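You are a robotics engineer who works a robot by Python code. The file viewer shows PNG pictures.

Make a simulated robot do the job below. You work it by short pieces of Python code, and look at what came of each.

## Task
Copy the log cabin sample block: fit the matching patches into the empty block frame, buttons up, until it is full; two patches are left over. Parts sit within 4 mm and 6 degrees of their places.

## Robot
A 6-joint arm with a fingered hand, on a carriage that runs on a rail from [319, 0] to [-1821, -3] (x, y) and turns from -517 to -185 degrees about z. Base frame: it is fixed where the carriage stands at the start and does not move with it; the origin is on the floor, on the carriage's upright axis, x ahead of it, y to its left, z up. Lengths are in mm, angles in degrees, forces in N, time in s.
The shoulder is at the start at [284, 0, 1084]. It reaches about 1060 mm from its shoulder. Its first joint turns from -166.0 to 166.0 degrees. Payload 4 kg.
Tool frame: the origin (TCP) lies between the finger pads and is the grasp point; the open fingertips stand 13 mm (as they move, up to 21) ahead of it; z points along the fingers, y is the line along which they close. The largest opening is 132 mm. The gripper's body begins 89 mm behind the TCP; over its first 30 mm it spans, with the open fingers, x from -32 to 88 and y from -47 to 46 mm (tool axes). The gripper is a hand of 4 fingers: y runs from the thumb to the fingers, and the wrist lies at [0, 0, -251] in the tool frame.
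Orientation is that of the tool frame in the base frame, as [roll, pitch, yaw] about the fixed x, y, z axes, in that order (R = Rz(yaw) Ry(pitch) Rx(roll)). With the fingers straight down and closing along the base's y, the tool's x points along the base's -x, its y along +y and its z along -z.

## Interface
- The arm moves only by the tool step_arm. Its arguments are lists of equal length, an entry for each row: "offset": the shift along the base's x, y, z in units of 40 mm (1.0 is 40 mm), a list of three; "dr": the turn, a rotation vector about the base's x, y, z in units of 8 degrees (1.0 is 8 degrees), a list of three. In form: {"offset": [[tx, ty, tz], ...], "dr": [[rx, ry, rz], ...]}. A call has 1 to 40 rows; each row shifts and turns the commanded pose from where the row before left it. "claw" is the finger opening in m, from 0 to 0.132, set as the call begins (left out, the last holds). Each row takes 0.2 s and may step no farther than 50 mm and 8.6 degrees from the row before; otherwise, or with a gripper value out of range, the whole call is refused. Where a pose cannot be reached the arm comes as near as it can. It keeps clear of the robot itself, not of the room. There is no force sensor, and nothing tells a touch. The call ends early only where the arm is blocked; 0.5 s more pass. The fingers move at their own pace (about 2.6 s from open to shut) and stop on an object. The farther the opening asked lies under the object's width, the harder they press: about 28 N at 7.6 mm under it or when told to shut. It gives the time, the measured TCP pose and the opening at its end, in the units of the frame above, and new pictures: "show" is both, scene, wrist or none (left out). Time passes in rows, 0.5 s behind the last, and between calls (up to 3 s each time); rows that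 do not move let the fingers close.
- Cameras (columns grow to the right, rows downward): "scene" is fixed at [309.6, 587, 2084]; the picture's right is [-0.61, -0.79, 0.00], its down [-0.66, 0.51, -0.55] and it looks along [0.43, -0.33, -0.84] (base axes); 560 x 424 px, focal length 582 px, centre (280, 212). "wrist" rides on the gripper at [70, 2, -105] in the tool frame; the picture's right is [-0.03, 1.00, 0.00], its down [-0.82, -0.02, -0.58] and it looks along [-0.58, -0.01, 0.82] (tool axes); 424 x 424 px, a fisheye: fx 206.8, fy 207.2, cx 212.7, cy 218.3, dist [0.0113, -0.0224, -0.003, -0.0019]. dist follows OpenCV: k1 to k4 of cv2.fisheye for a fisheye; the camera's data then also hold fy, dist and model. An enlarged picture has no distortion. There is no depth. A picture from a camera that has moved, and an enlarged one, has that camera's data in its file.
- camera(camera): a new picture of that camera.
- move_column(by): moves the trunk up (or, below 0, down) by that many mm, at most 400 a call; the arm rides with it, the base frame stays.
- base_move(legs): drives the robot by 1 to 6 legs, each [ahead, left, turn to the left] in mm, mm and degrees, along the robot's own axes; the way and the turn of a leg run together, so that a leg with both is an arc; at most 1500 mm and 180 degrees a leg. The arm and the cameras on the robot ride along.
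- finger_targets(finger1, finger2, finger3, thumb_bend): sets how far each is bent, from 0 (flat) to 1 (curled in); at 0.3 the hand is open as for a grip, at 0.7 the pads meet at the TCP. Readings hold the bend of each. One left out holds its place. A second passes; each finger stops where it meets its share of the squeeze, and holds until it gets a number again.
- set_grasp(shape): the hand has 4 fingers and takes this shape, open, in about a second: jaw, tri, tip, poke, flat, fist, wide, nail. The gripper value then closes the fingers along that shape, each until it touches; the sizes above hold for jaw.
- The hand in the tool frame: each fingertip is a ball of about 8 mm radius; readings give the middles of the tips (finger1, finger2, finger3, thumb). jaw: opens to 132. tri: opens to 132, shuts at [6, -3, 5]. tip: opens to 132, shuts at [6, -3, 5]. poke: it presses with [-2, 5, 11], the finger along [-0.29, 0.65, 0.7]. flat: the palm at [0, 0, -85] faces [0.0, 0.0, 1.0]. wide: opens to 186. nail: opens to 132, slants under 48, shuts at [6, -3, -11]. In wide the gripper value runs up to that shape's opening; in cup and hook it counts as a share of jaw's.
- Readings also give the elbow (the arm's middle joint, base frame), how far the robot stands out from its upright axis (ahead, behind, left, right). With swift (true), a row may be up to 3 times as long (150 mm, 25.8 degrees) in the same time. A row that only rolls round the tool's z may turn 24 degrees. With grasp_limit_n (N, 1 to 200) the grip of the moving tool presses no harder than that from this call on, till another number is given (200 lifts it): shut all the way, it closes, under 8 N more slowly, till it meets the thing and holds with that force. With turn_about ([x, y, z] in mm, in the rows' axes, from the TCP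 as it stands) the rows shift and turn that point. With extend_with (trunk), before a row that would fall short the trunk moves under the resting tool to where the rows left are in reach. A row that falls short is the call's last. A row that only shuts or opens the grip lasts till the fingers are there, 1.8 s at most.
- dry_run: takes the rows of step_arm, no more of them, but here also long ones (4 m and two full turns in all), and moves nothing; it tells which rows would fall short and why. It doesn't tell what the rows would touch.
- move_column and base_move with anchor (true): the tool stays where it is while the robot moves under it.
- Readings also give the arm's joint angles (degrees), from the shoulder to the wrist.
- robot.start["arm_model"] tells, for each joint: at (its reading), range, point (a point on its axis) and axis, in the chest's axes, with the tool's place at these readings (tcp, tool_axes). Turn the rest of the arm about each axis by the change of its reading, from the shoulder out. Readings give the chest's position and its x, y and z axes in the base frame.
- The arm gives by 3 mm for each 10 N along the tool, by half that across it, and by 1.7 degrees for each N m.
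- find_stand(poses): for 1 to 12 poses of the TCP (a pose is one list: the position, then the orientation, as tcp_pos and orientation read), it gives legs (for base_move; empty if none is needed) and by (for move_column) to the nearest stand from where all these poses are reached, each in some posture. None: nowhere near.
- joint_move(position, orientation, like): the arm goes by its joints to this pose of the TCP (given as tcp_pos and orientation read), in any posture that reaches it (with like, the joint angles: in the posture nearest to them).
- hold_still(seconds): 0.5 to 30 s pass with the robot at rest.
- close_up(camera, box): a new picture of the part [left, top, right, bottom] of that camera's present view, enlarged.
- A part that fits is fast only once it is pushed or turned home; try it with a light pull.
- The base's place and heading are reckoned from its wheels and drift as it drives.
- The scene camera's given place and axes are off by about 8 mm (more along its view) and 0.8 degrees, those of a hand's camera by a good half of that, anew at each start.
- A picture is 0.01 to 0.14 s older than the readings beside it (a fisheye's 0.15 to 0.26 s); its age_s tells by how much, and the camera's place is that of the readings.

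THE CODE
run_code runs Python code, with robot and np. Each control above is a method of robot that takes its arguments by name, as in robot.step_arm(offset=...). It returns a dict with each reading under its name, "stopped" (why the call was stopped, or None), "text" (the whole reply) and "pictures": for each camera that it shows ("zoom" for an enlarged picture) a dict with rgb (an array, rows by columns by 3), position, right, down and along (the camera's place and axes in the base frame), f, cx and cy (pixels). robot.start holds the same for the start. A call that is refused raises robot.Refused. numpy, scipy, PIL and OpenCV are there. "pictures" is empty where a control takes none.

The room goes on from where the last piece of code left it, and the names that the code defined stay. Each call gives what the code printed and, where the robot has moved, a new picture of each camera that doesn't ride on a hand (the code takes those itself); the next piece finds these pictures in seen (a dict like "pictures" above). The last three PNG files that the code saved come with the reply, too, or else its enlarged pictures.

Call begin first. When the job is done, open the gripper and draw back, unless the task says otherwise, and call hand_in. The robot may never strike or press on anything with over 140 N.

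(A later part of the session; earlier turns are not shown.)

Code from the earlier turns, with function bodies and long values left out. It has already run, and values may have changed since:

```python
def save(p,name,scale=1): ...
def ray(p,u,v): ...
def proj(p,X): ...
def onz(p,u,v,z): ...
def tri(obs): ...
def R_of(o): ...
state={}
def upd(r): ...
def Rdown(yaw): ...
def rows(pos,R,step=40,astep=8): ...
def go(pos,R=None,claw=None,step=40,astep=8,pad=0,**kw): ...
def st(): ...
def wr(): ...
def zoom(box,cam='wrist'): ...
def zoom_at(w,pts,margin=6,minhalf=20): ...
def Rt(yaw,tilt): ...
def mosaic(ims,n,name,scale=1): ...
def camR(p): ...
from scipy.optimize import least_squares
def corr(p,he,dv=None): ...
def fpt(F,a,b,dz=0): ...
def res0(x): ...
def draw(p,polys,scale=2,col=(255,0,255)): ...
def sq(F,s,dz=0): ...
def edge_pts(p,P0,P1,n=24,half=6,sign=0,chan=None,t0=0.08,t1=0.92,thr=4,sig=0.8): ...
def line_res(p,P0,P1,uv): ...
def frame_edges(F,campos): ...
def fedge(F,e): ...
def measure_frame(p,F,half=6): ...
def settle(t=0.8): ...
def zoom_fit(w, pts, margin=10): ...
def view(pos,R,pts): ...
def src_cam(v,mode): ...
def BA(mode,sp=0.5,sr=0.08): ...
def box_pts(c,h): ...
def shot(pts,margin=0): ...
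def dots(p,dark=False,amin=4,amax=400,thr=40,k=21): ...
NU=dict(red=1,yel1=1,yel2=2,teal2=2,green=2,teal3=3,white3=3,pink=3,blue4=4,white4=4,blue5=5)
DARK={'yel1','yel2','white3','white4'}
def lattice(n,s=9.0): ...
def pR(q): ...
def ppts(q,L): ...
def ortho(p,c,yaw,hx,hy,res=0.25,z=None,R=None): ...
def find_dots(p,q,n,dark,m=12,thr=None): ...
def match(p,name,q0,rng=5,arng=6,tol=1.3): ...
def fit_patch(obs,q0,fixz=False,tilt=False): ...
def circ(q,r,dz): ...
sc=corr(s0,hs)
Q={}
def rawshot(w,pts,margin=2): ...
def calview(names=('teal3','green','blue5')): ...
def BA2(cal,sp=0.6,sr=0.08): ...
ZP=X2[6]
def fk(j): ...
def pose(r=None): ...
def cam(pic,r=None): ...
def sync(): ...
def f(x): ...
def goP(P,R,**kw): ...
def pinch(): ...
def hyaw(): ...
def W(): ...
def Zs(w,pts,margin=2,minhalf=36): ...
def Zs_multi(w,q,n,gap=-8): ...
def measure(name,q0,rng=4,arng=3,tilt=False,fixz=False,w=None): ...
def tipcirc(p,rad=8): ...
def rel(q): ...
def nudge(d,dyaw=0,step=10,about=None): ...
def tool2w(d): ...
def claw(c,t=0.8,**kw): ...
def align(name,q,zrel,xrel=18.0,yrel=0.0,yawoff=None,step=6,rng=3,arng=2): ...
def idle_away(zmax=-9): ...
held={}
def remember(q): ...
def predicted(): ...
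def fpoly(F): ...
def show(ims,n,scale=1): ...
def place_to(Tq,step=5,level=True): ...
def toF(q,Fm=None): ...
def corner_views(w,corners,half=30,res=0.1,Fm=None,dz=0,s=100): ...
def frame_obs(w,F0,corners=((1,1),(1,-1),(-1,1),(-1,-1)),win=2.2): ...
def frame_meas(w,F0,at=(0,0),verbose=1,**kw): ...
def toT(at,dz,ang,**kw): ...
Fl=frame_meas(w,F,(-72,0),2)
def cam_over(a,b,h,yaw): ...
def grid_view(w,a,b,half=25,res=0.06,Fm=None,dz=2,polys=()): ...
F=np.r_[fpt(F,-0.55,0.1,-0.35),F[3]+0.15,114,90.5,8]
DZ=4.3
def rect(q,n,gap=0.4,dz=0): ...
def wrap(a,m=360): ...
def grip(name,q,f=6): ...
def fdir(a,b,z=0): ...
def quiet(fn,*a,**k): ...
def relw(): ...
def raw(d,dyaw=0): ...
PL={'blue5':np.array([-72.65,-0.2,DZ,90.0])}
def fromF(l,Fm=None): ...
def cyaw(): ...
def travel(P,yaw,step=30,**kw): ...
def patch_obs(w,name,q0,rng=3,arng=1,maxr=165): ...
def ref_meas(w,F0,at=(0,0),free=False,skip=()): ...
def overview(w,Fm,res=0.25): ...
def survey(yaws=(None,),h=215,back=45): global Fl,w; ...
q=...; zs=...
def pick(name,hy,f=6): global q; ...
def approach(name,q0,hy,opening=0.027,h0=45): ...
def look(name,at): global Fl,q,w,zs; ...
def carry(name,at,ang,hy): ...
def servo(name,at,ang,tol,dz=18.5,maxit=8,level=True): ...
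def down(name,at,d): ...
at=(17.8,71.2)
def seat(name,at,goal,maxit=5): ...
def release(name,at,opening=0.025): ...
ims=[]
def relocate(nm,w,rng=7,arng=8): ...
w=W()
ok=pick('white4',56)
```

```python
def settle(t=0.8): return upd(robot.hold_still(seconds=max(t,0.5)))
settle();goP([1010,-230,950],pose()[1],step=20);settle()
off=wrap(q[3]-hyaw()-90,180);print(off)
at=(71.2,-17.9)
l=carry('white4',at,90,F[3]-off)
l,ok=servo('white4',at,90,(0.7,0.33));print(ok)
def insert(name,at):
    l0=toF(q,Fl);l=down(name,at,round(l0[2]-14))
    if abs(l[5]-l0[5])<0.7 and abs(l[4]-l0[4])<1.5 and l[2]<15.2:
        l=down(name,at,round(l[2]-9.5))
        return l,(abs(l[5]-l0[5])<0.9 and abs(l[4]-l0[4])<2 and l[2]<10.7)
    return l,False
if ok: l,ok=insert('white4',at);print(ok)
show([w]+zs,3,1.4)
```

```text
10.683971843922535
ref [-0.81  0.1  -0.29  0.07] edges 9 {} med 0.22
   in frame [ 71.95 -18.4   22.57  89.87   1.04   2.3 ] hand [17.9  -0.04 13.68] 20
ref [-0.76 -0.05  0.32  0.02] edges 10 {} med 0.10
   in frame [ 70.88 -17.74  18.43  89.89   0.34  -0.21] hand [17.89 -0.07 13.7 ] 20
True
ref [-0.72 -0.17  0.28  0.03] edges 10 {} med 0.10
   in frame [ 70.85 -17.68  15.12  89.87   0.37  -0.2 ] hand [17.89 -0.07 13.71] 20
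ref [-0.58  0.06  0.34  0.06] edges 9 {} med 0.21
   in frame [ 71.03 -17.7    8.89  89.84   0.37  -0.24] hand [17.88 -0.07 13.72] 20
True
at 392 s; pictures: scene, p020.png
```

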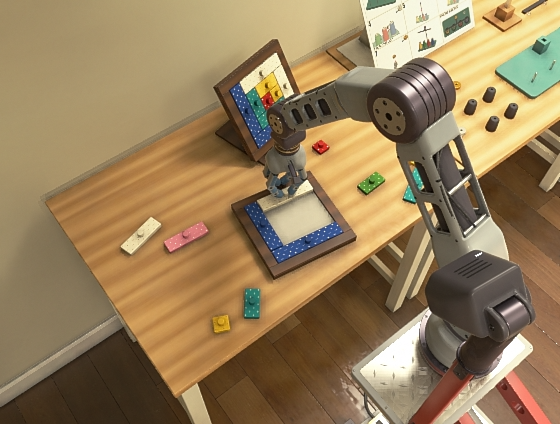

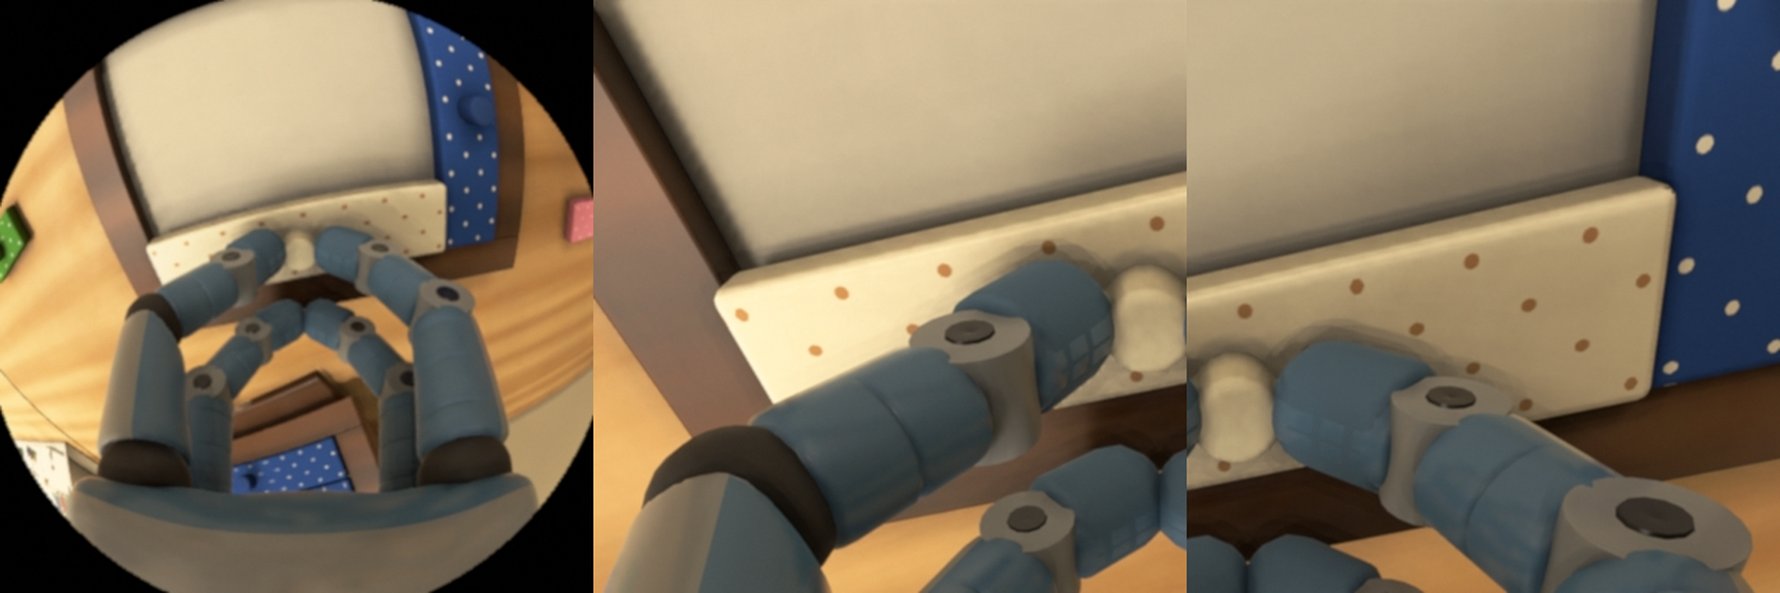

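```python
def patch_obs(w,name,q0,rng=3,arng=1,maxr=165):
    n=NU[name];out=[];k={1:1,2:1,3:2,4:3,5:3}[n];ed=np.linspace(-18*n,18*n,k+1)
    for u0,u1 in zip(ed[:-1],ed[1:]):
        pts=ppts(q0,np.array([[u0-1,-19,0],[u1+1,-19,0],[u1+1,19,0],[u0-1,19,0]]));uv=proj(w,pts)
        if np.hypot(*(uv-[212,218]).T).max()>maxr+30 or uv[:,1].mean()>330: continue
        z=Zs(w,pts,margin=3,minhalf=30);m=match(z,name,q0,rng,arng)
        if m is not None and len(m[0])>=3: out.append((z,*m))
    return out
l=look('white4',at)
l=seat('white4',at,{0:(72.7,1)})
l=release('white4',at)
T=fpt(F,30,0);goP([T[0],T[1],970],pose()[1]);quiet(claw,0.132,2.0);survey((F[3],F[3]-90));show([overview(w,Fl)],1)
```

```text
ref [-0.8   0.43  0.38 -0.09] edges 9 {'blue4': 14} med 0.35
   in frame [ 71.29 -17.89   8.85  89.99   0.38  -0.24] hand [17.89 -0.07 13.72] 20
ref [-0.81  0.34  0.16 -0.15] edges 10 {'blue4': 14} med 0.35
   in frame [ 71.4  -17.79   4.78  90.03   0.39  -0.2 ] hand [17.89 -0.06 13.72] 20
ref [-1.07  0.22 -0.19 -0.13] edges 9 {'blue4': 14} med 0.35
   in frame [ 72.74 -17.41   4.69  90.12   0.55  -0.18] hand [17.89 -0.07 13.73] 20
ref [-1.06  0.22 -0.3  -0.12] edges 9 {'blue4': 14} med 0.37
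   in frame [ 72.63 -17.6    3.98  89.98   0.83  -0.16] hand [17.97 -0.3  14.53] 22
ref [-0.21  0.52 -0.58  0.04] edges 15 {'blue5': 59, 'blue4': 40, 'white4': 37} med 0.58
ref [ 0.6   0.55 -0.49 -0.13] edges 16 {'blue5': 46, 'blue4': 47, 'white4': 40} med 0.54
   blue5 [-73.    -0.1    4.3   90.04] [0.11 0.19 0.   0.19]
   blue4 [18.33 72.88  4.3   0.05] [0.36 0.03 0.   0.17]
   white4 [ 72.45 -17.16   4.3   89.87] [0.14 0.14 0.   0.14]
at 410 s; pictures: scene, p021.png
```

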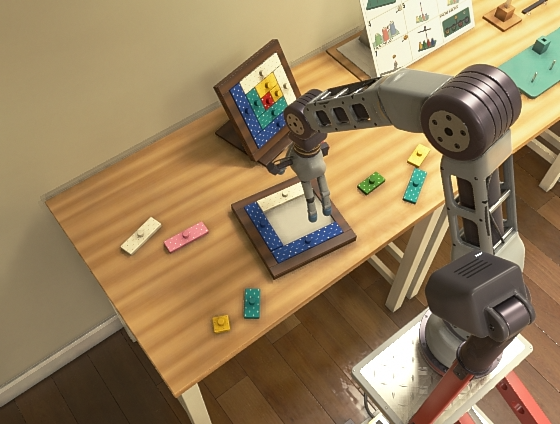

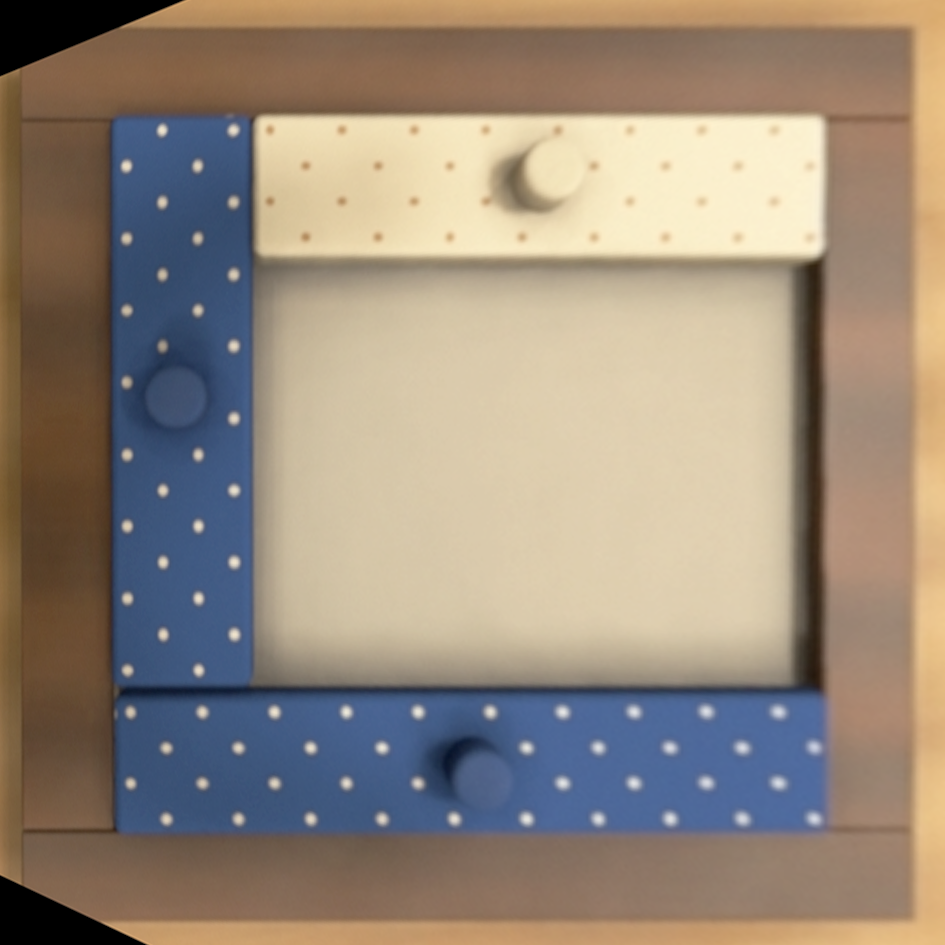

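```python
quiet(claw,0.027,1.5)
travel([980,300,980],Q['white3'][3]-90);settle()
ok=pick('white3',Q['white3'][3]-90);print(ok)
at=(-0.3,-71.1)
if ok:
    l=carry('white3',at,0,F[3]-90)
    l,ok=servo('white3',at,0,(0.4,0.7));print(ok)
    if ok: l,ok=insert('white3',at);print(ok)
show([w]+zs,3,1.4)
```

```text
SHORT 3.2528361816888243 0.45285418083392814 t: 422.5
tcp_pos: [1102.1, 404.8, 947.0]
orientation: [-179.9, 0.4, -164.3]
width: 26.5
shape: tip
bend: [0.62, 0.62, 0.62, 0.62]
fingertips: [[18.1, 21.3, 4.6], [-18.5, 20.2, 5.1], [-18.0, -21.2, 4.7], [17.7, -21.5, 6.6]]
joint angles: [-30.9, 69.0, 0.0, 27.0, -0.2, 83.6, -74.8]
elbow: [772.6, 210.
white3 [1084.447  397.766  871.309  105.666] rms 0.56 [11, 12]
   rel [18.181  0.879 30.228] dyaw 0.06 15
   rel [17.66   0.896 16.673] dyaw 0.03 12
   down [17.775  0.868 14.109]
claw 0.0 w 5.9 [[18.7, 13.3, 4.8], [-18.0, 5.5, 4.1], [-17.4, -6.6, 4.4], [18.2, -11.5, 5.2]] [0.67, 0.71, 0.71, 0.68]
white3 [1085.02   397.907  873.277  105.531    1.456    0.045] rms 0.52 [6, 4]
   gripped [17.513  1.054 14.192]
white3 [1084.623  397.803  880.126  105.546    1.442   -0.136] rms 0.46 [6, 4]
   lifted [17.466  1.182 14.132]
True
ref [ 0.5   0.09 -0.25 -0.02] edges 9 {'blue5': 15, 'white4': 11} med 0.47
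   in frame [ -0.45 -73.29  23.33  -0.33   0.86  -0.49] hand [17.08  1.16 14.1 ] 10
ref [ 0.75 -0.09  0.15 -0.07] edges 10 {'blue5': 16, 'white4': 13} med 0.55
   in frame [ -0.65 -71.5   17.36   0.22   1.07  -0.6 ] hand [17.07  1.18 14.11] 10
True
ref [ 0.23 -0.08 -0.05 -0.06] edges 9 {'blue5': 16, 'white4': 13} med 0.54
   in frame [ -0.54 -71.56  14.     0.22   1.01  -0.5 ] hand [17.07  1.18 14.12] 10
ref [ 0.24 -0.03 -0.18 -0.06] edges 9 {'blue5': 16, 'white4': 13} med 0.57
   in frame [ -0.52 -71.61  10.56   0.21   1.06  -0.49] hand [17.06  1.18 14.13] 10
True
at 445 s; pictures: scene, p022.png
```

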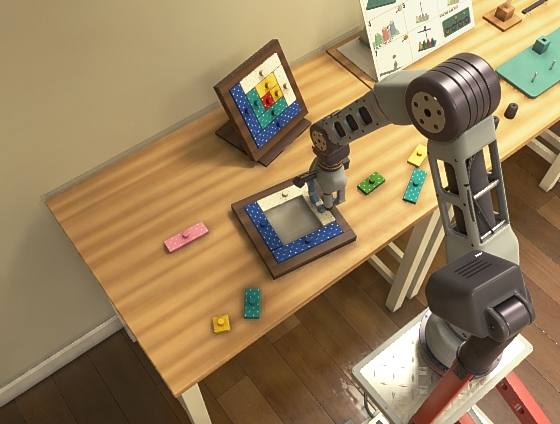

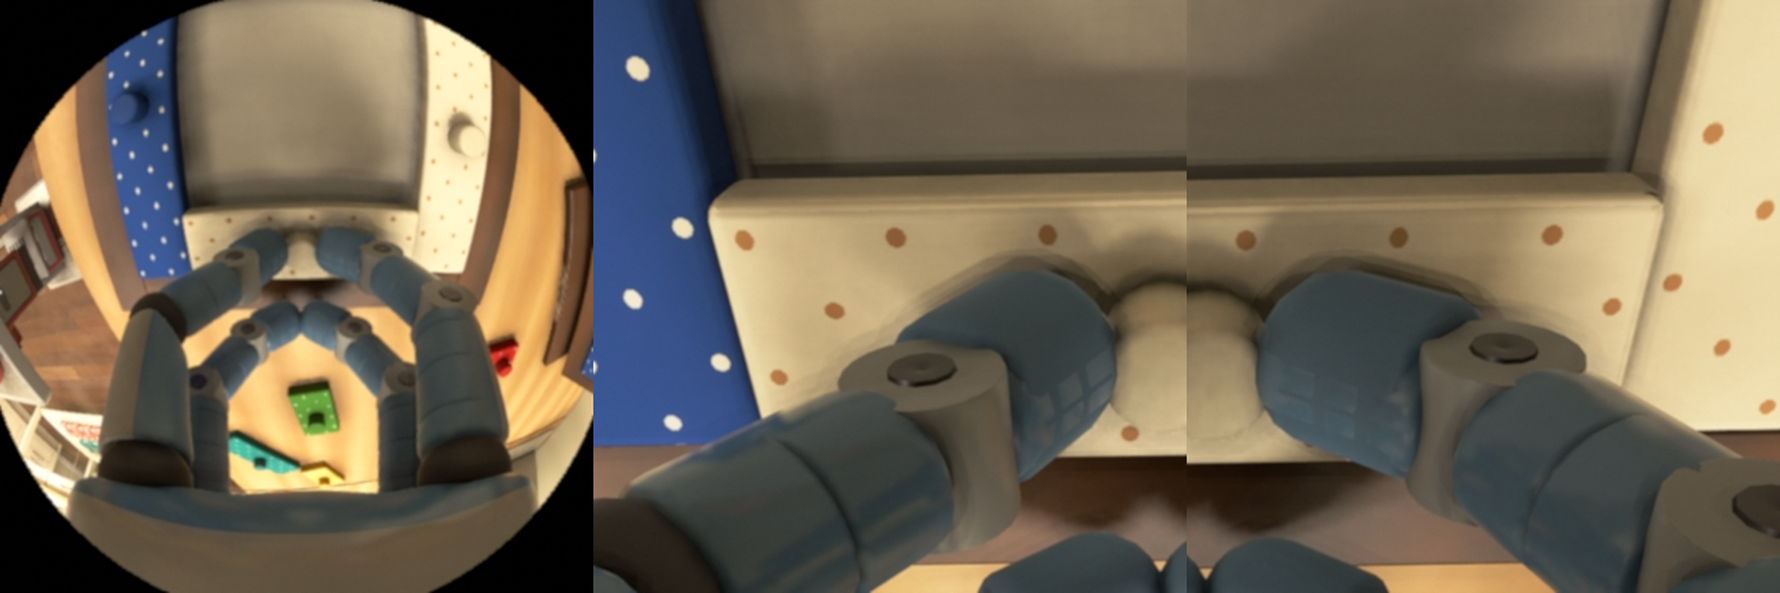

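```python
l=seat('white3',at,{1:(-72.7,-1)})
l=release('white3',at)
T=fpt(F,0,-30);goP([T[0],T[1],970],pose()[1]);quiet(claw,0.132,2.0);survey((F[3]-90,F[3]));show([overview(w,Fl)],1)
```

```text
ref [ 0.46 -0.02 -0.18 -0.07] edges 8 {'blue5': 16, 'white4': 13} med 0.54
   in frame [  0.12 -70.69   4.27   0.21   1.2   -0.13] hand [17.05  1.14 14.15] 10
ref [-0.35 -0.09 -0.48 -0.06] edges 9 {'blue5': 16, 'white4': 13} med 0.53
   in frame [ -1.02 -72.52   4.08   0.09   1.15   0.12] hand [17.03  1.1  14.2 ] 10
ref [ 0.06 -0.05 -0.62 -0.06] edges 6 {'blue5': 16, 'white4': 13} med 0.57
   in frame [ -1.01 -72.44   4.06  -0.06   0.84   0.06] hand [17.09  1.05 14.37] 12
ref [ 0.8   0.32  0.01 -0.1 ] edges 16 {'blue5': 45, 'blue4': 47, 'white4': 40, 'white3': 23} med 0.58
ref [-0.44 -0.28 -0.2  -0.  ] edges 15 {'blue5': 58, 'blue4': 40, 'white4': 39, 'white3': 24} med 0.57
   blue5 [-73.11  -0.09   4.3   90.06] [0.02 0.29 0.   0.21]
   blue4 [18.25 72.92  4.3   0.07] [0.34 0.06 0.   0.19]
   white4 [ 72.46 -17.12   4.3   89.94] [0.09 0.06 0.   0.12]
   white3 [ -1.09 -72.31   4.3   -0.06] [0.06 0.07 0.   0.06]
at 463 s; pictures: scene, p023.png
```

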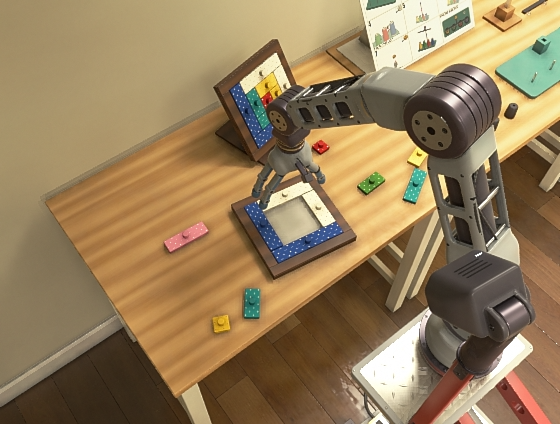

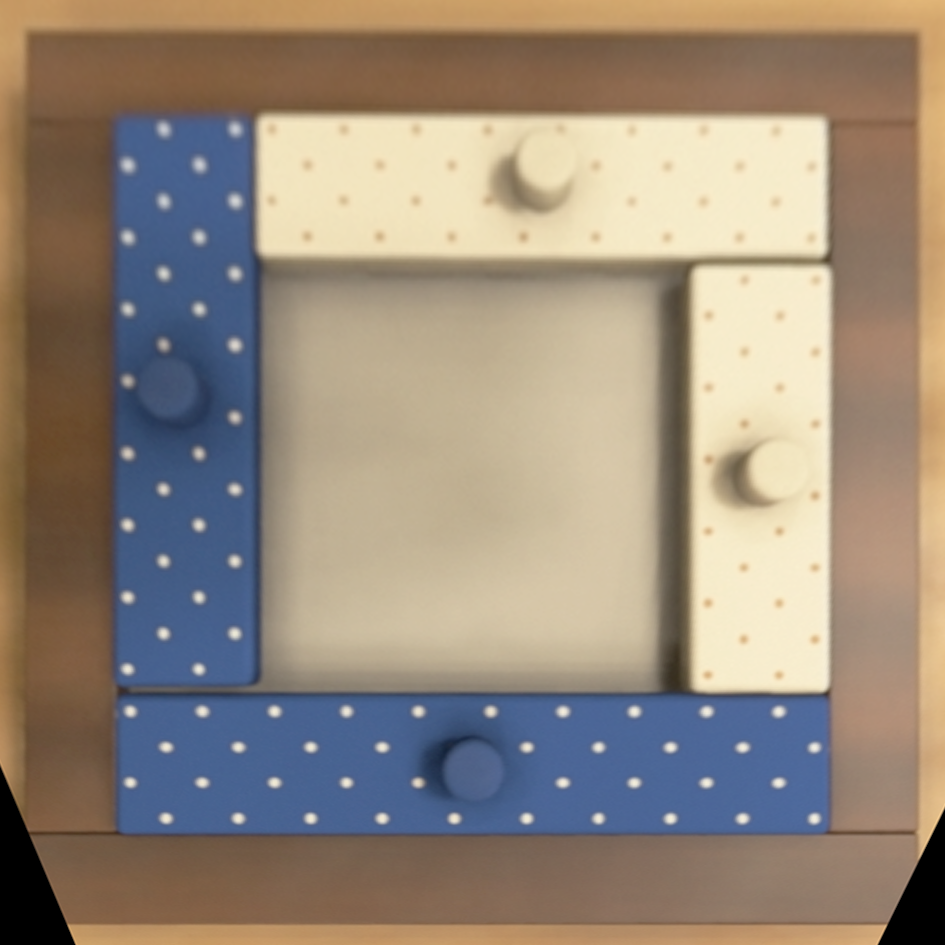

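```python
quiet(claw,0.027,1.5)
ok=pick('teal3',Q['teal3'][3]-90);print(ok)
at=(-35.8,0.33)
if ok:
    l=carry('teal3',at,90,F[3])
    l,ok=servo('teal3',at,90,(0.7,0.35));print(ok)
    if ok: l,ok=insert('teal3',at);print(ok)
show([w]+zs,3,1.4)
```

```text
teal3 [ 785.207 -242.545  872.697  118.596] rms 0.31 [11, 11]
   rel [17.807  0.281 29.263] dyaw -0.00 15
   rel [18.341  0.109 16.982] dyaw -0.02 12
   down [18.295  0.001 13.686]
claw 0.0 w 4.4 [[18.6, 15.4, 4.7], [-17.8, 6.6, 6.0], [-18.8, -5.0, 6.2], [17.8, -11.8, 4.7]] [0.66, 0.7, 0.71, 0.67]
teal3 [ 785.213 -240.404  873.317  118.849   -0.128   -0.697] rms 0.28 [6, 4]
   gripped [17.666  1.428 13.082]
teal3 [ 784.506 -239.666  880.934  118.823    0.421   -0.322] rms 0.28 [6, 4]
   lifted [17.65   2.035 13.62 ]
True
ref [-0.39 -0.14 -0.14 -0.16] edges 8 {'blue5': 44, 'blue4': 18, 'white4': 14, 'white3': 10} med 0.60
   in frame [-35.48  -0.09  23.59  90.14   0.11  -0.08] hand [17.44  1.81 13.51] 10
ref [ 0.15  0.05  0.13 -0.17] edges 8 {'blue5': 44, 'blue4': 14, 'white4': 15, 'white3': 10} med 0.58
   in frame [-35.39  -0.07  18.93  90.14   0.23  -0.18] hand [17.48  1.79 13.5 ] 10
ref [-0.04  0.18  0.22 -0.15] edges 8 {'blue5': 44, 'blue4': 14, 'white4': 15, 'white3': 11} med 0.54
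   in frame [-35.74   1.3   18.82  90.11   0.26  -0.13] hand [17.48  1.78 13.52] 10
ref [ 0.14  0.09  0.29 -0.17] edges 8 {'blue5': 44, 'blue4': 14, 'white4': 15, 'white3': 10} med 0.56
   in frame [-35.39  -0.11  18.79  90.13   0.3   -0.17] hand [17.49  1.78 13.48] 10
ref [-0.2   0.04 -0.05 -0.17] edges 8 {'blue5': 44, 'blue4': 14, 'white4': 15, 'white3': 11} med 0.57
   in frame [-36.19   0.39  18.67  90.14   0.08  -0.05] hand [17.45  1.81 13.54] 10
True
ref [-0.41 -0.05  0.15 -0.17] edges 8 {'blue5': 44, 'blue4': 16, 'white4': 17, 'white3': 13} med 0.62
   in frame [-36.14   0.42  12.94  90.15   0.13  -0.11] hand [17.46  1.81 13.47] 10
ref [-0.62 -0.09 -0.18 -0.15] edges 8 {'blue5': 44, 'blue4': 15, 'white4': 17, 'white3': 9} med 0.59
   in frame [-36.05   0.42  10.45  90.12   0.17  -0.09] hand [17.47  1.79 13.52] 10
True
at 495 s; pictures: scene, p024.png
```

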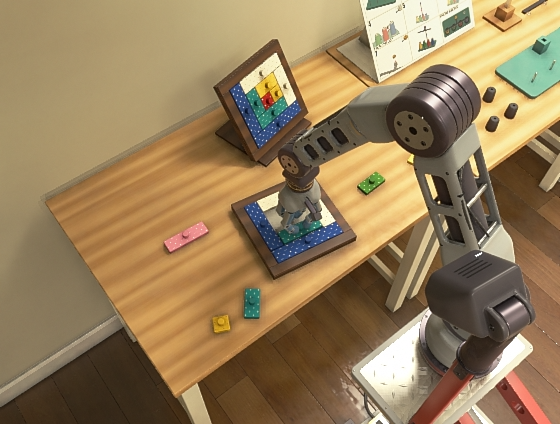

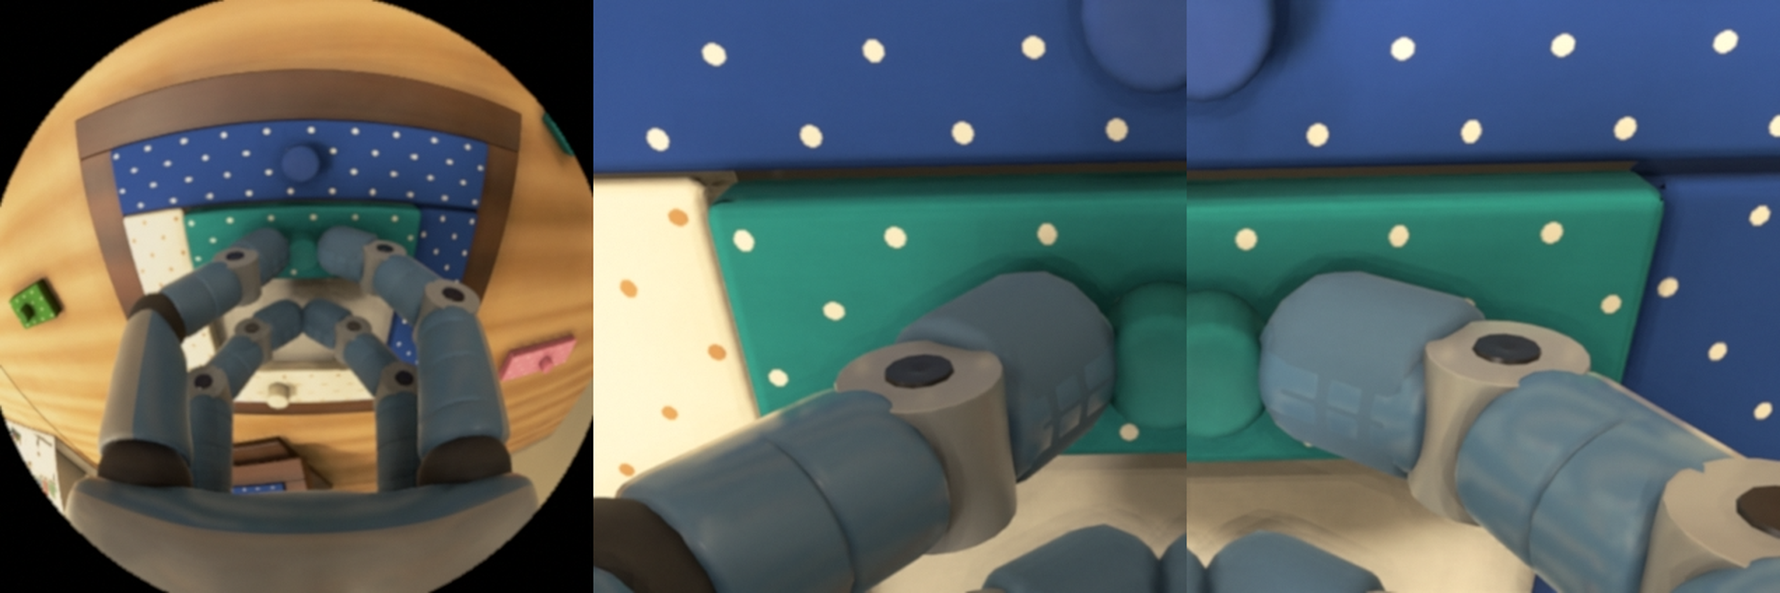

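```python
l=seat('teal3',at,{0:(-37.5,-1)})
l=release('teal3',at)
T=fpt(F,0,0);goP([T[0],T[1],970],pose()[1]);quiet(claw,0.132,2.0);survey((F[3],F[3]-90));show([overview(w,Fl)],1)
```

```text
ref [-0.43 -0.3  -0.29 -0.06] edges 0 {'blue5': 44, 'blue4': 10, 'white4': 21, 'white3': 8} med 0.58
   in frame [-36.38   0.64   4.31  90.01   0.09  -0.11] hand [17.48  1.79 13.41] 10
ref [-0.09  0.15  0.31 -0.05] edges 0 {'blue5': 43, 'blue4': 10, 'white4': 21, 'white3': 8} med 0.58
   in frame [-37.47   0.72   4.48  89.96  -1.02  -0.06] hand [17.2   1.85 13.37] 10
ref [ 0.01  0.19  0.31 -0.08] edges 0 {'blue5': 43, 'blue4': 7, 'white4': 29, 'white3': 7} med 0.52
   in frame [-37.4    0.76   4.09  89.98   0.21  -0.01] hand [17.03  1.94 13.77] 11
ref [-0.22 -0.23 -0.38  0.01] edges 14 {'blue5': 58, 'blue4': 40, 'white4': 39, 'white3': 24, 'teal3': 24} med 0.58
ref [-0.02 -0.44 -1.05 -0.07] edges 16 {'blue5': 44, 'blue4': 48, 'white4': 40, 'white3': 24, 'teal3': 23} med 0.58
   blue5 [-73.08  -0.03   4.3   90.02] [0.13 0.15 0.   0.07]
   blue4 [18.37 73.02  4.3   0.01] [0.07 0.12 0.   0.08]
   white4 [ 72.55 -17.12   4.3   89.9 ] [0.14 0.09 0.   0.02]
   white3 [ -1.02 -72.33   4.3   -0.12] [0.22 0.15 0.   0.02]
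   teal3 [-37.44   0.84   4.3   89.99] [0.13 0.17 0.   0.05]
at 513 s; pictures: scene, p025.png
```

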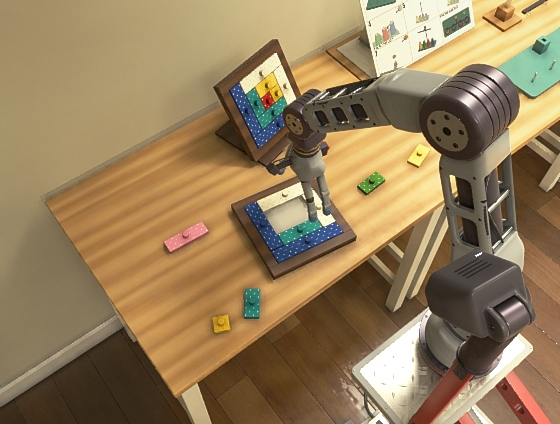

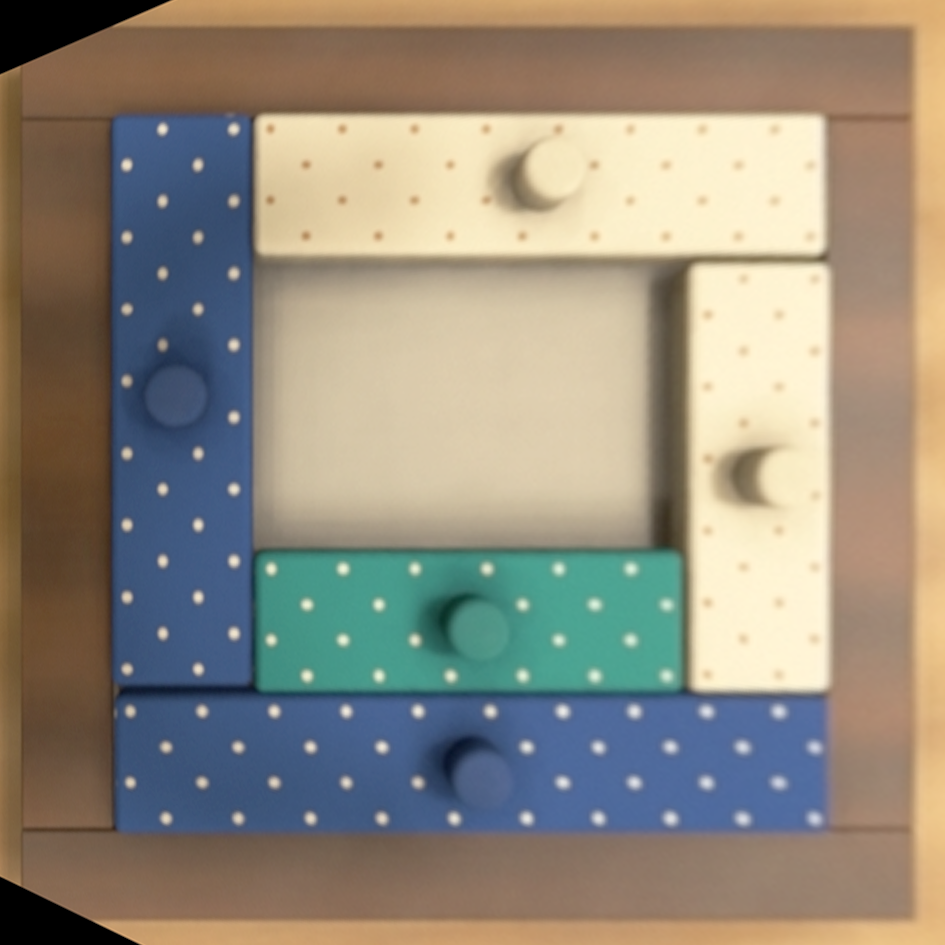

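```python
def measure_near(name,q0,w=None,sz=0.5,stilt=1.2,tol=3.0):
    w=w or W();n=NU[name];q0=np.r_[q0,0,0][:6];z=Zs(w,rect(q0,n,-8));L=lattice(n)
    Dw=find_dots(z,q0,n,name in DARK,m=5);loc=pR(q0).inv().apply(Dw-q0[:3])[:,:2]
    best=(-1,)
    for t in [np.zeros(2)]+list((loc[:,None]-L[None,:,:2]).reshape(-1,2)):
        if np.linalg.norm(t)>tol: continue
        dd=np.linalg.norm(loc[:,None]-(L[:,:2]+t)[None],axis=2);sc=np.exp(-(dd.min(0)/1.0)**2).sum()-0.02*np.linalg.norm(t)
        if sc>best[0]: best=(sc,dd)
    dd=best[1];k=dd.min(0)<1.5;uv=proj(z,Dw[dd.argmin(0)[k]]);Lk=L[k]
    f=lambda x:np.r_[(proj(z,ppts(x,Lk))-uv).ravel()/0.5,(x-q0)/[3,3,sz,3,stilt,stilt]]
    s=least_squares(f,q0,loss='soft_l1')
    print(name,s.x,'n',k.sum(),'rms %.2f'%(0.5*np.sqrt(np.mean(s.fun[:-6]**2))));return s.x,[z],[(z,Lk,uv)]
measure_big=measure
def measure(name,q0,rng=4,arng=3,tilt=False,fixz=False,w=None):
    if NU[name]<=2 and rng<=4:
        q,zs,obs=measure_near(name,q0,w,sz=0.6,stilt=1.2 if tilt else 0.01)
        return (q if tilt else q[:4]),zs,obs
    return measure_big(name,q0,rng,arng,tilt,fixz,w)
quiet(claw,0.027,1.5)
ok=pick('teal2',Q['teal2'][3]-270);print(ok)
at=(17.6,35.7)
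if ok:
    l=carry('teal2',at,0,F[3]-90)
    l,ok=servo('teal2',at,0,(0.45,0.7));print(ok)
show([w,draw(zs[0],[rect(q,2)],1)],2,1.6)
```

```text
teal2 [775.971 288.779 872.154 141.715] rms 0.24 [14]
   rel [18.202 -0.707 31.174] dyaw -0.17 10
   rel [18.261  0.415 17.339] dyaw -0.17 8
   down [18.166  0.439 14.494]
claw 0.0 w 7.9 [[17.8, 11.9, 5.2], [-17.8, 6.4, 4.4], [-17.1, -6.2, 4.6], [17.8, -14.0, 4.8]] [0.68, 0.71, 0.71, 0.66]
teal2 [775.313 289.642 873.376 141.729  -0.055   0.531] n 6 rms 0.95
   gripped [18.012 -0.904 13.789]
teal2 [775.189 289.556 880.359 141.778  -0.125   0.814] n 6 rms 0.98
   lifted [18.055 -0.904 13.658]
True
ref [ 0.08 -0.09 -0.09 -0.03] edges 7 {'blue5': 28, 'blue4': 36, 'white4': 6, 'white3': 11, 'teal3': 12} med 0.51
   in frame [17.09 35.42 24.5  -0.58 -0.39  0.23] hand [17.88 -0.91 14.01] 5
ref [ 0.51 -0.44 -0.23 -0.04] edges 7 {'blue5': 24, 'blue4': 36, 'white4': 7, 'white3': 11, 'teal3': 13} med 0.50
   in frame [18.13 35.45 18.49 -0.18  0.06 -0.3 ] hand [17.88 -0.91 14.06] 5
ref [ 0.97 -0.19  0.21  0.02] edges 7 {'blue5': 24, 'blue4': 36, 'white4': 10, 'white3': 11, 'teal3': 13} med 0.55
   in frame [17.22 35.94 18.43 -0.19  0.02 -0.37] hand [17.87 -0.92 14.1 ] 5
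True
at 538 s; pictures: scene, p026.png
```

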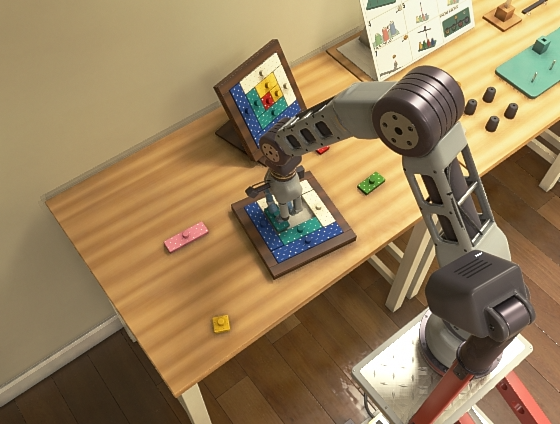

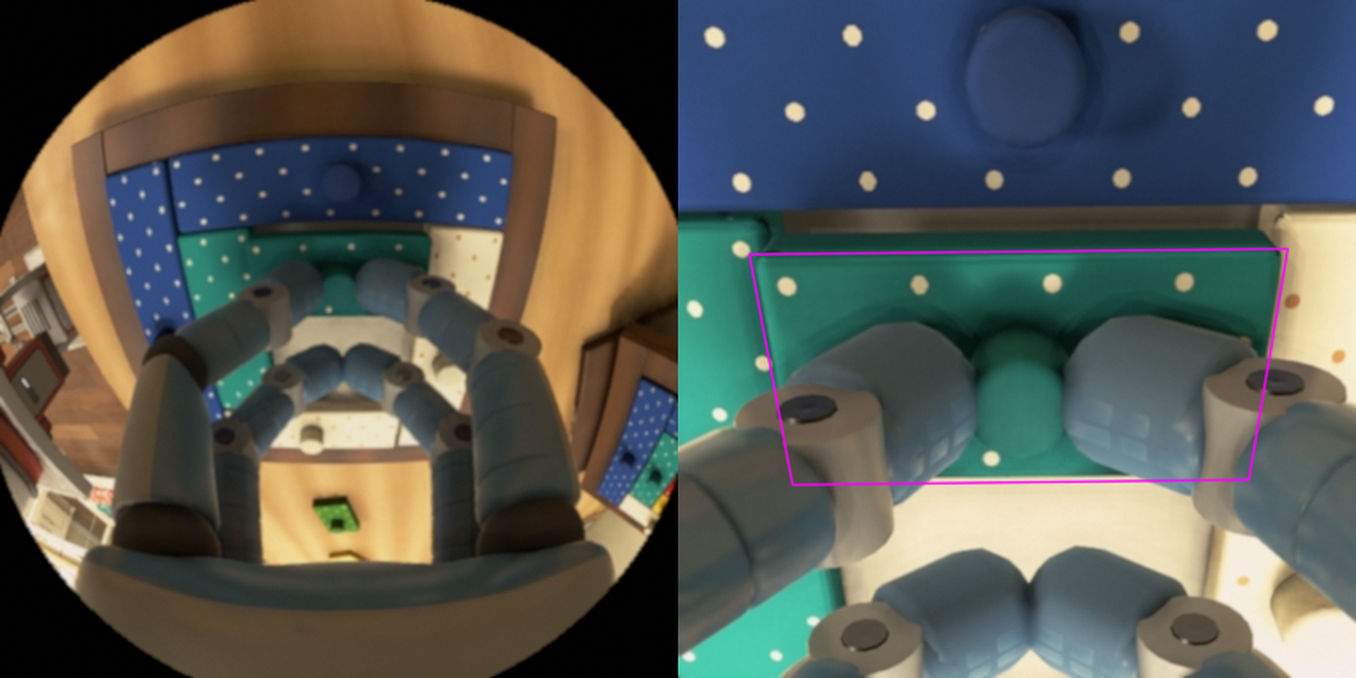

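```python
l,ok=insert('teal2',at);print(ok)
if ok:
    l=seat('teal2',at,{1:(37.37,1)})
    l=release('teal2',at)
    T=fpt(F,0,0);goP([T[0],T[1],970],pose()[1]);quiet(claw,0.132,2.0);survey((F[3]-90,F[3]));show([overview(w,Fl)],1)
else: show([w,draw(zs[0],[rect(q,2)],1)],2,1.6)
```

```text
ref [ 0.35 -0.56 -0.1  -0.05] edges 7 {'blue5': 24, 'blue4': 36, 'white4': 7, 'white3': 11, 'teal3': 14} med 0.54
   in frame [16.76 35.02 14.76 -0.23  0.06 -0.53] hand [17.87 -0.92 14.1 ] 5
ref [ 0.45 -0.55 -0.25 -0.03] edges 6 {'blue5': 26, 'blue4': 36, 'white4': 6, 'white3': 11, 'teal3': 15} med 0.56
   in frame [16.84 35.11 10.16 -0.25  0.16 -0.56] hand [17.88 -0.92 14.06] 5
True
ref [ 0.82 -0.05  0.18 -0.03] edges 6 {'blue5': 25, 'blue4': 36, 'white4': 10, 'white3': 14, 'teal3': 14} med 0.56
   in frame [17.16 34.95  4.12 -0.26 -0.   -0.42] hand [17.92 -0.91 14.02] 5
ref [ 0.2  -0.23 -0.42 -0.04] edges 6 {'blue5': 25, 'blue4': 36, 'white4': 6, 'white3': 15, 'teal3': 11} med 0.52
   in frame [17.02 37.26  4.36 -0.23  0.7  -0.47] hand [17.58 -0.9  13.96] 5
ref [ 0.2  -0.42 -0.26 -0.05] edges 10 {'blue5': 25, 'blue4': 36, 'white4': 18, 'white3': 18, 'teal3': 7} med 0.53
   in frame [17.01 37.13  3.87 -0.2   0.09 -0.62] hand [17.25 -0.9  14.29] 8
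ref [ 0.41  0.38 -0.69  0.02] edges 16 {'blue5': 45, 'blue4': 48, 'white4': 40, 'white3': 24, 'teal3': 23, 'teal2': 14} med 0.50
ref [ 0.01  0.25 -0.39 -0.02] edges 15 {'blue5': 58, 'blue4': 40, 'white4': 39, 'white3': 24, 'teal3': 24, 'teal2': 14} med 0.55
   blue5 [-73.01   0.02   4.3   89.99] [0.16 0.01 0.   0.08]
   blue4 [18.43 73.03  4.3   0.01] [0.04 0.03 0.   0.05]
   white4 [ 72.58 -17.11   4.3   89.91] [0.09 0.09 0.   0.03]
   white3 [ -0.99 -72.28   4.3   -0.09] [0.14 0.01 0.   0.01]
   teal3 [-37.35   0.86   4.3   90.01] [0.11 0.05 0.   0.05]
   teal2 [16.93 37.37  4.3  -0.02] [0.06 0.1  0.   0.06]
at 559 s; pictures: scene, p027.png
```

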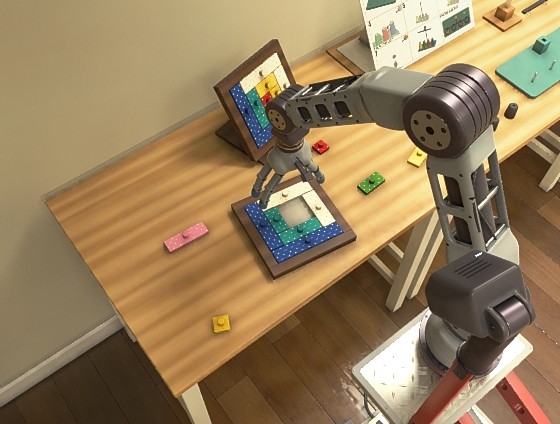

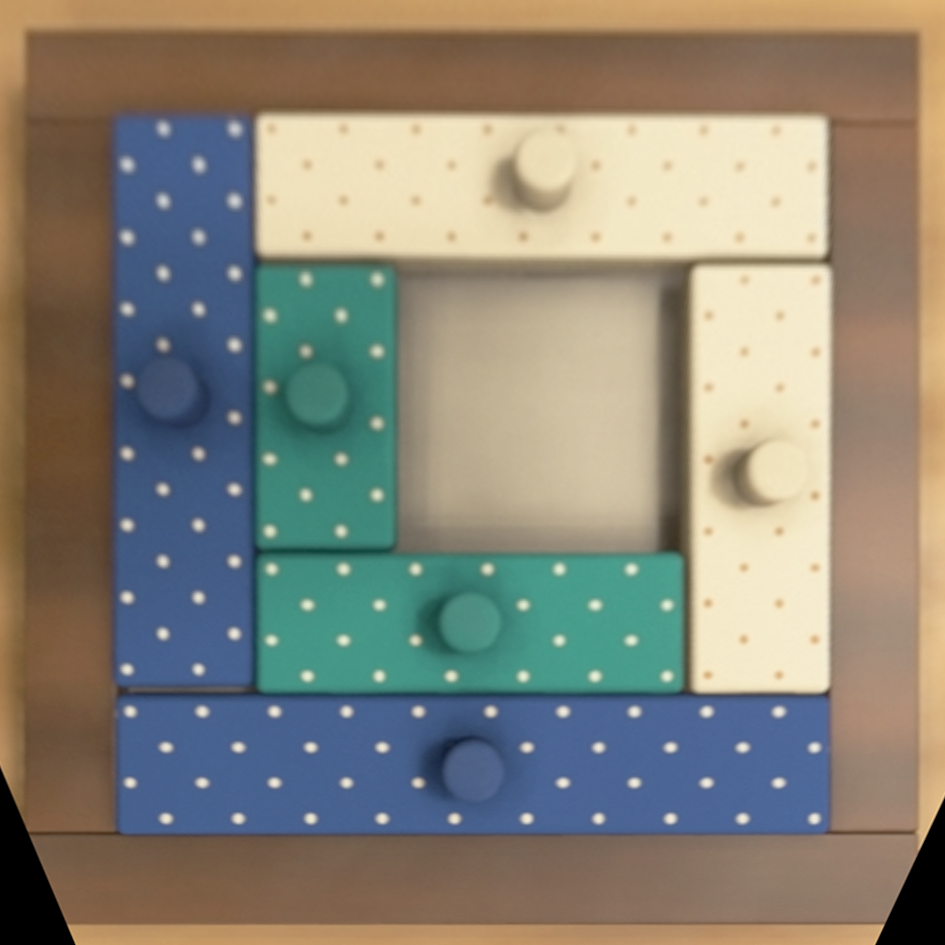

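```python
quiet(claw,0.027,1.5)
ok=pick('yel2',Q['yel2'][3]-270);print(ok)
at=(35.2,-17.5)
if ok:
    l=carry('yel2',at,90,F[3]-180)
    l,ok=servo('yel2',at,90,(0.7,0.4));print(ok)
show([w,draw(zs[0],[rect(q,2)],1)],2,1.6)
```

```text
yel2 [ 851.902 -322.276  871.63   108.537] rms 0.39 [14]
   rel [17.117 -0.731 28.525] dyaw -0.08 9
   rel [17.938 -0.26  17.819] dyaw 0.02 9
   down [17.985 -0.361 13.915]
claw 0.0 w 8.1 [[17.2, 12.6, 4.5], [-18.0, 5.6, 4.0], [-18.1, -5.2, 3.2], [18.9, -12.9, 4.5]] [0.67, 0.71, 0.71, 0.66]
yel2 [ 851.431 -322.202  871.678  108.506   -1.18    -0.336] n 5 rms 0.24
   gripped [17.998  0.188 13.726]
yel2 [ 851.511 -321.299  878.421  108.635   -1.24    -0.497] n 5 rms 0.20
   lifted [17.953 -0.143 13.872]
True
ref [-0.05 -1.14 -0.52 -0.02] edges 8 {'blue5': 16, 'blue4': 28, 'white4': 37, 'white3': 11, 'teal3': 7, 'teal2': 6} med 0.58
   in frame [ 34.02 -16.95  24.55  89.56  -1.22   0.89] hand [17.73 -0.15 14.07] 5
ref [ 0.13 -0.99 -0.48  0.02] edges 9 {'blue5': 17, 'blue4': 27, 'white4': 37, 'white3': 11, 'teal3': 6, 'teal2': 7} med 0.56
   in frame [ 35.68 -17.55  19.93  90.36  -0.01   1.69] hand [17.88 -0.14 13.54] 6
ref [ 0.3  -0.78 -0.25  0.1 ] edges 9 {'blue5': 17, 'blue4': 28, 'white4': 36, 'white3': 10, 'teal3': 6, 'teal2': 7} med 0.54
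   in frame [ 36.21 -17.97  18.77  89.96  -0.54   0.6 ] hand [17.94 -0.13 13.35] 6
ref [ 0.79 -0.86 -0.16  0.08] edges 9 {'blue5': 17, 'blue4': 28, 'white4': 36, 'white3': 11, 'teal3': 6, 'teal2': 7} med 0.54
   in frame [ 34.91 -17.29  18.77  90.05  -0.61   0.84] hand [17.97 -0.13 13.23] 6
ref [ 0.66 -0.71  0.27 -0.04] edges 9 {'blue5': 17, 'blue4': 28, 'white4': 36, 'white3': 10, 'teal3': 6, 'teal2': 7} med 0.53
   in frame [ 35.5  -17.39  18.6   90.07   0.18   0.01] hand [17.98 -0.13 13.16] 6
True
at 592 s; pictures: scene, p028.png
```

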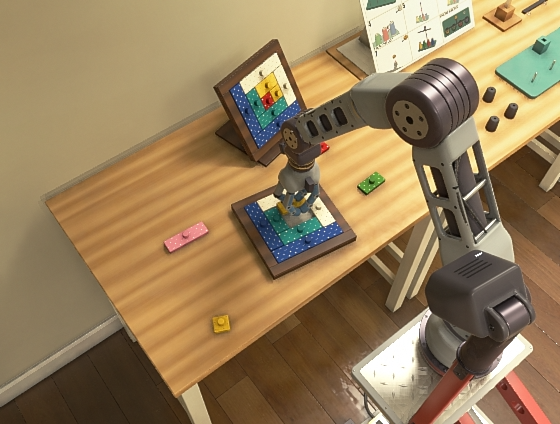

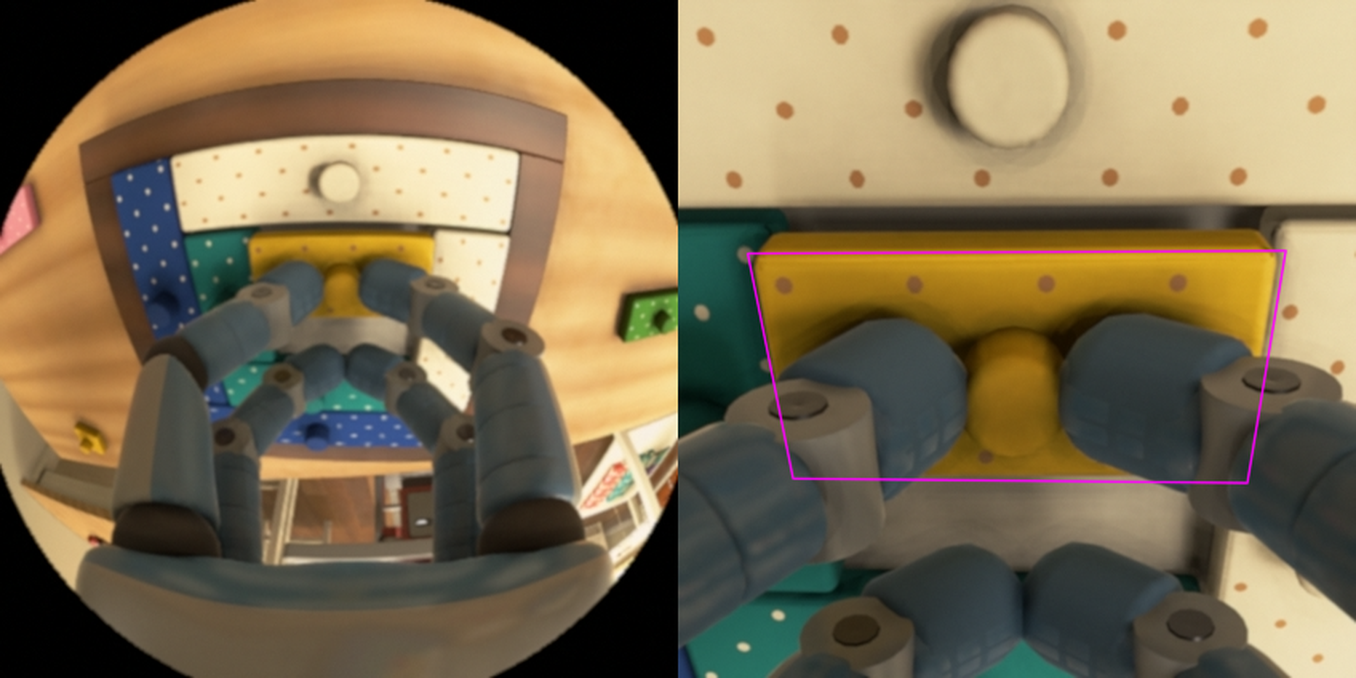

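```python
l,ok=insert('yel2',at);print(ok)
if ok:
    l=seat('yel2',at,{0:(36.93,1)})
    l=release('yel2',at)
    T=fpt(F,0,0);goP([T[0],T[1],970],pose()[1]);quiet(claw,0.132,2.0);survey((F[3]-90,F[3]));show([overview(w,Fl)],1)
else: show([w,draw(zs[0],[rect(q,2)],1)],2,1.6)
```

```text
ref [ 0.86 -0.89 -0.03 -0.03] edges 9 {'blue5': 18, 'blue4': 27, 'white4': 37, 'white3': 9, 'teal3': 7, 'teal2': 7} med 0.55
   in frame [ 35.03 -17.26  13.65  90.04   0.07   0.01] hand [17.95 -0.14 13.26] 6
ref [ 0.11 -1.   -0.63 -0.06] edges 8 {'blue5': 19, 'blue4': 23, 'white4': 37, 'white3': 10, 'teal3': 10, 'teal2': 9} med 0.56
   in frame [ 35.02 -17.3    9.08  90.04   0.13  -0.02] hand [17.92 -0.13 13.29] 6
True
ref [ 0.27 -0.83 -0.27  0.01] edges 8 {'blue5': 19, 'blue4': 22, 'white4': 37, 'white3': 5, 'teal3': 12, 'teal2': 8} med 0.48
   in frame [ 35.36 -17.5    5.14  89.95   0.01   0.24] hand [17.94 -0.15 13.47] 6
ref [ 0.61 -0.48  0.04  0.03] edges 8 {'blue5': 21, 'blue4': 22, 'white4': 36, 'white3': 5, 'teal3': 12, 'teal2': 8} med 0.47
   in frame [ 36.89 -18.03   5.13  90.1   -0.06   0.66] hand [17.83  0.59 13.61] 6
ref [-0.09 -1.02 -0.59  0.1 ] edges 8 {'blue5': 21, 'blue4': 22, 'white4': 37, 'white3': 5, 'teal3': 12, 'teal2': 8} med 0.45
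   in frame [ 36.76 -17.9    4.34  90.07  -0.2    1.21] hand [17.77  0.47 13.71] 6
ref [ 0.73 -1.13 -0.33  0.  ] edges 10 {'blue5': 30, 'blue4': 24, 'white4': 37, 'white3': 5, 'teal3': 14, 'teal2': 6} med 0.52
   in frame [ 36.59 -17.89   3.71  89.9   -0.72   0.3 ] hand [17.36 -0.04 15.85] 8
ref [ 0.25 -0.   -0.62 -0.08] edges 16 {'blue5': 44, 'blue4': 48, 'white4': 40, 'white3': 24, 'teal3': 23, 'teal2': 14, 'yel2': 14} med 0.53
ref [-0.23 -0.62 -0.81  0.04] edges 15 {'blue5': 58, 'blue4': 40, 'white4': 39, 'white3': 24, 'teal3': 24, 'teal2': 14, 'yel2': 14} med 0.55
   blue5 [-73.02  -0.01   4.3   90.01] [0.01 0.13 0.   0.16]
   blue4 [18.45 73.01  4.3   0.02] [0.2  0.09 0.   0.13]
   white4 [ 72.6  -17.12   4.3   89.92] [0.05 0.05 0.   0.04]
   white3 [ -0.99 -72.3    4.3   -0.12] [0.04 0.07 0.   0.03]
   teal3 [-37.37   0.86   4.3   90.01] [0.08 0.13 0.   0.09]
   teal2 [16.94 37.33  4.3  -0.02] [0.1  0.04 0.   0.11]
   yel2 [ 36.86 -17.93   4.3   89.79] [0.07 0.12 0.   0.08]
at 618 s; pictures: scene, p029.png
```

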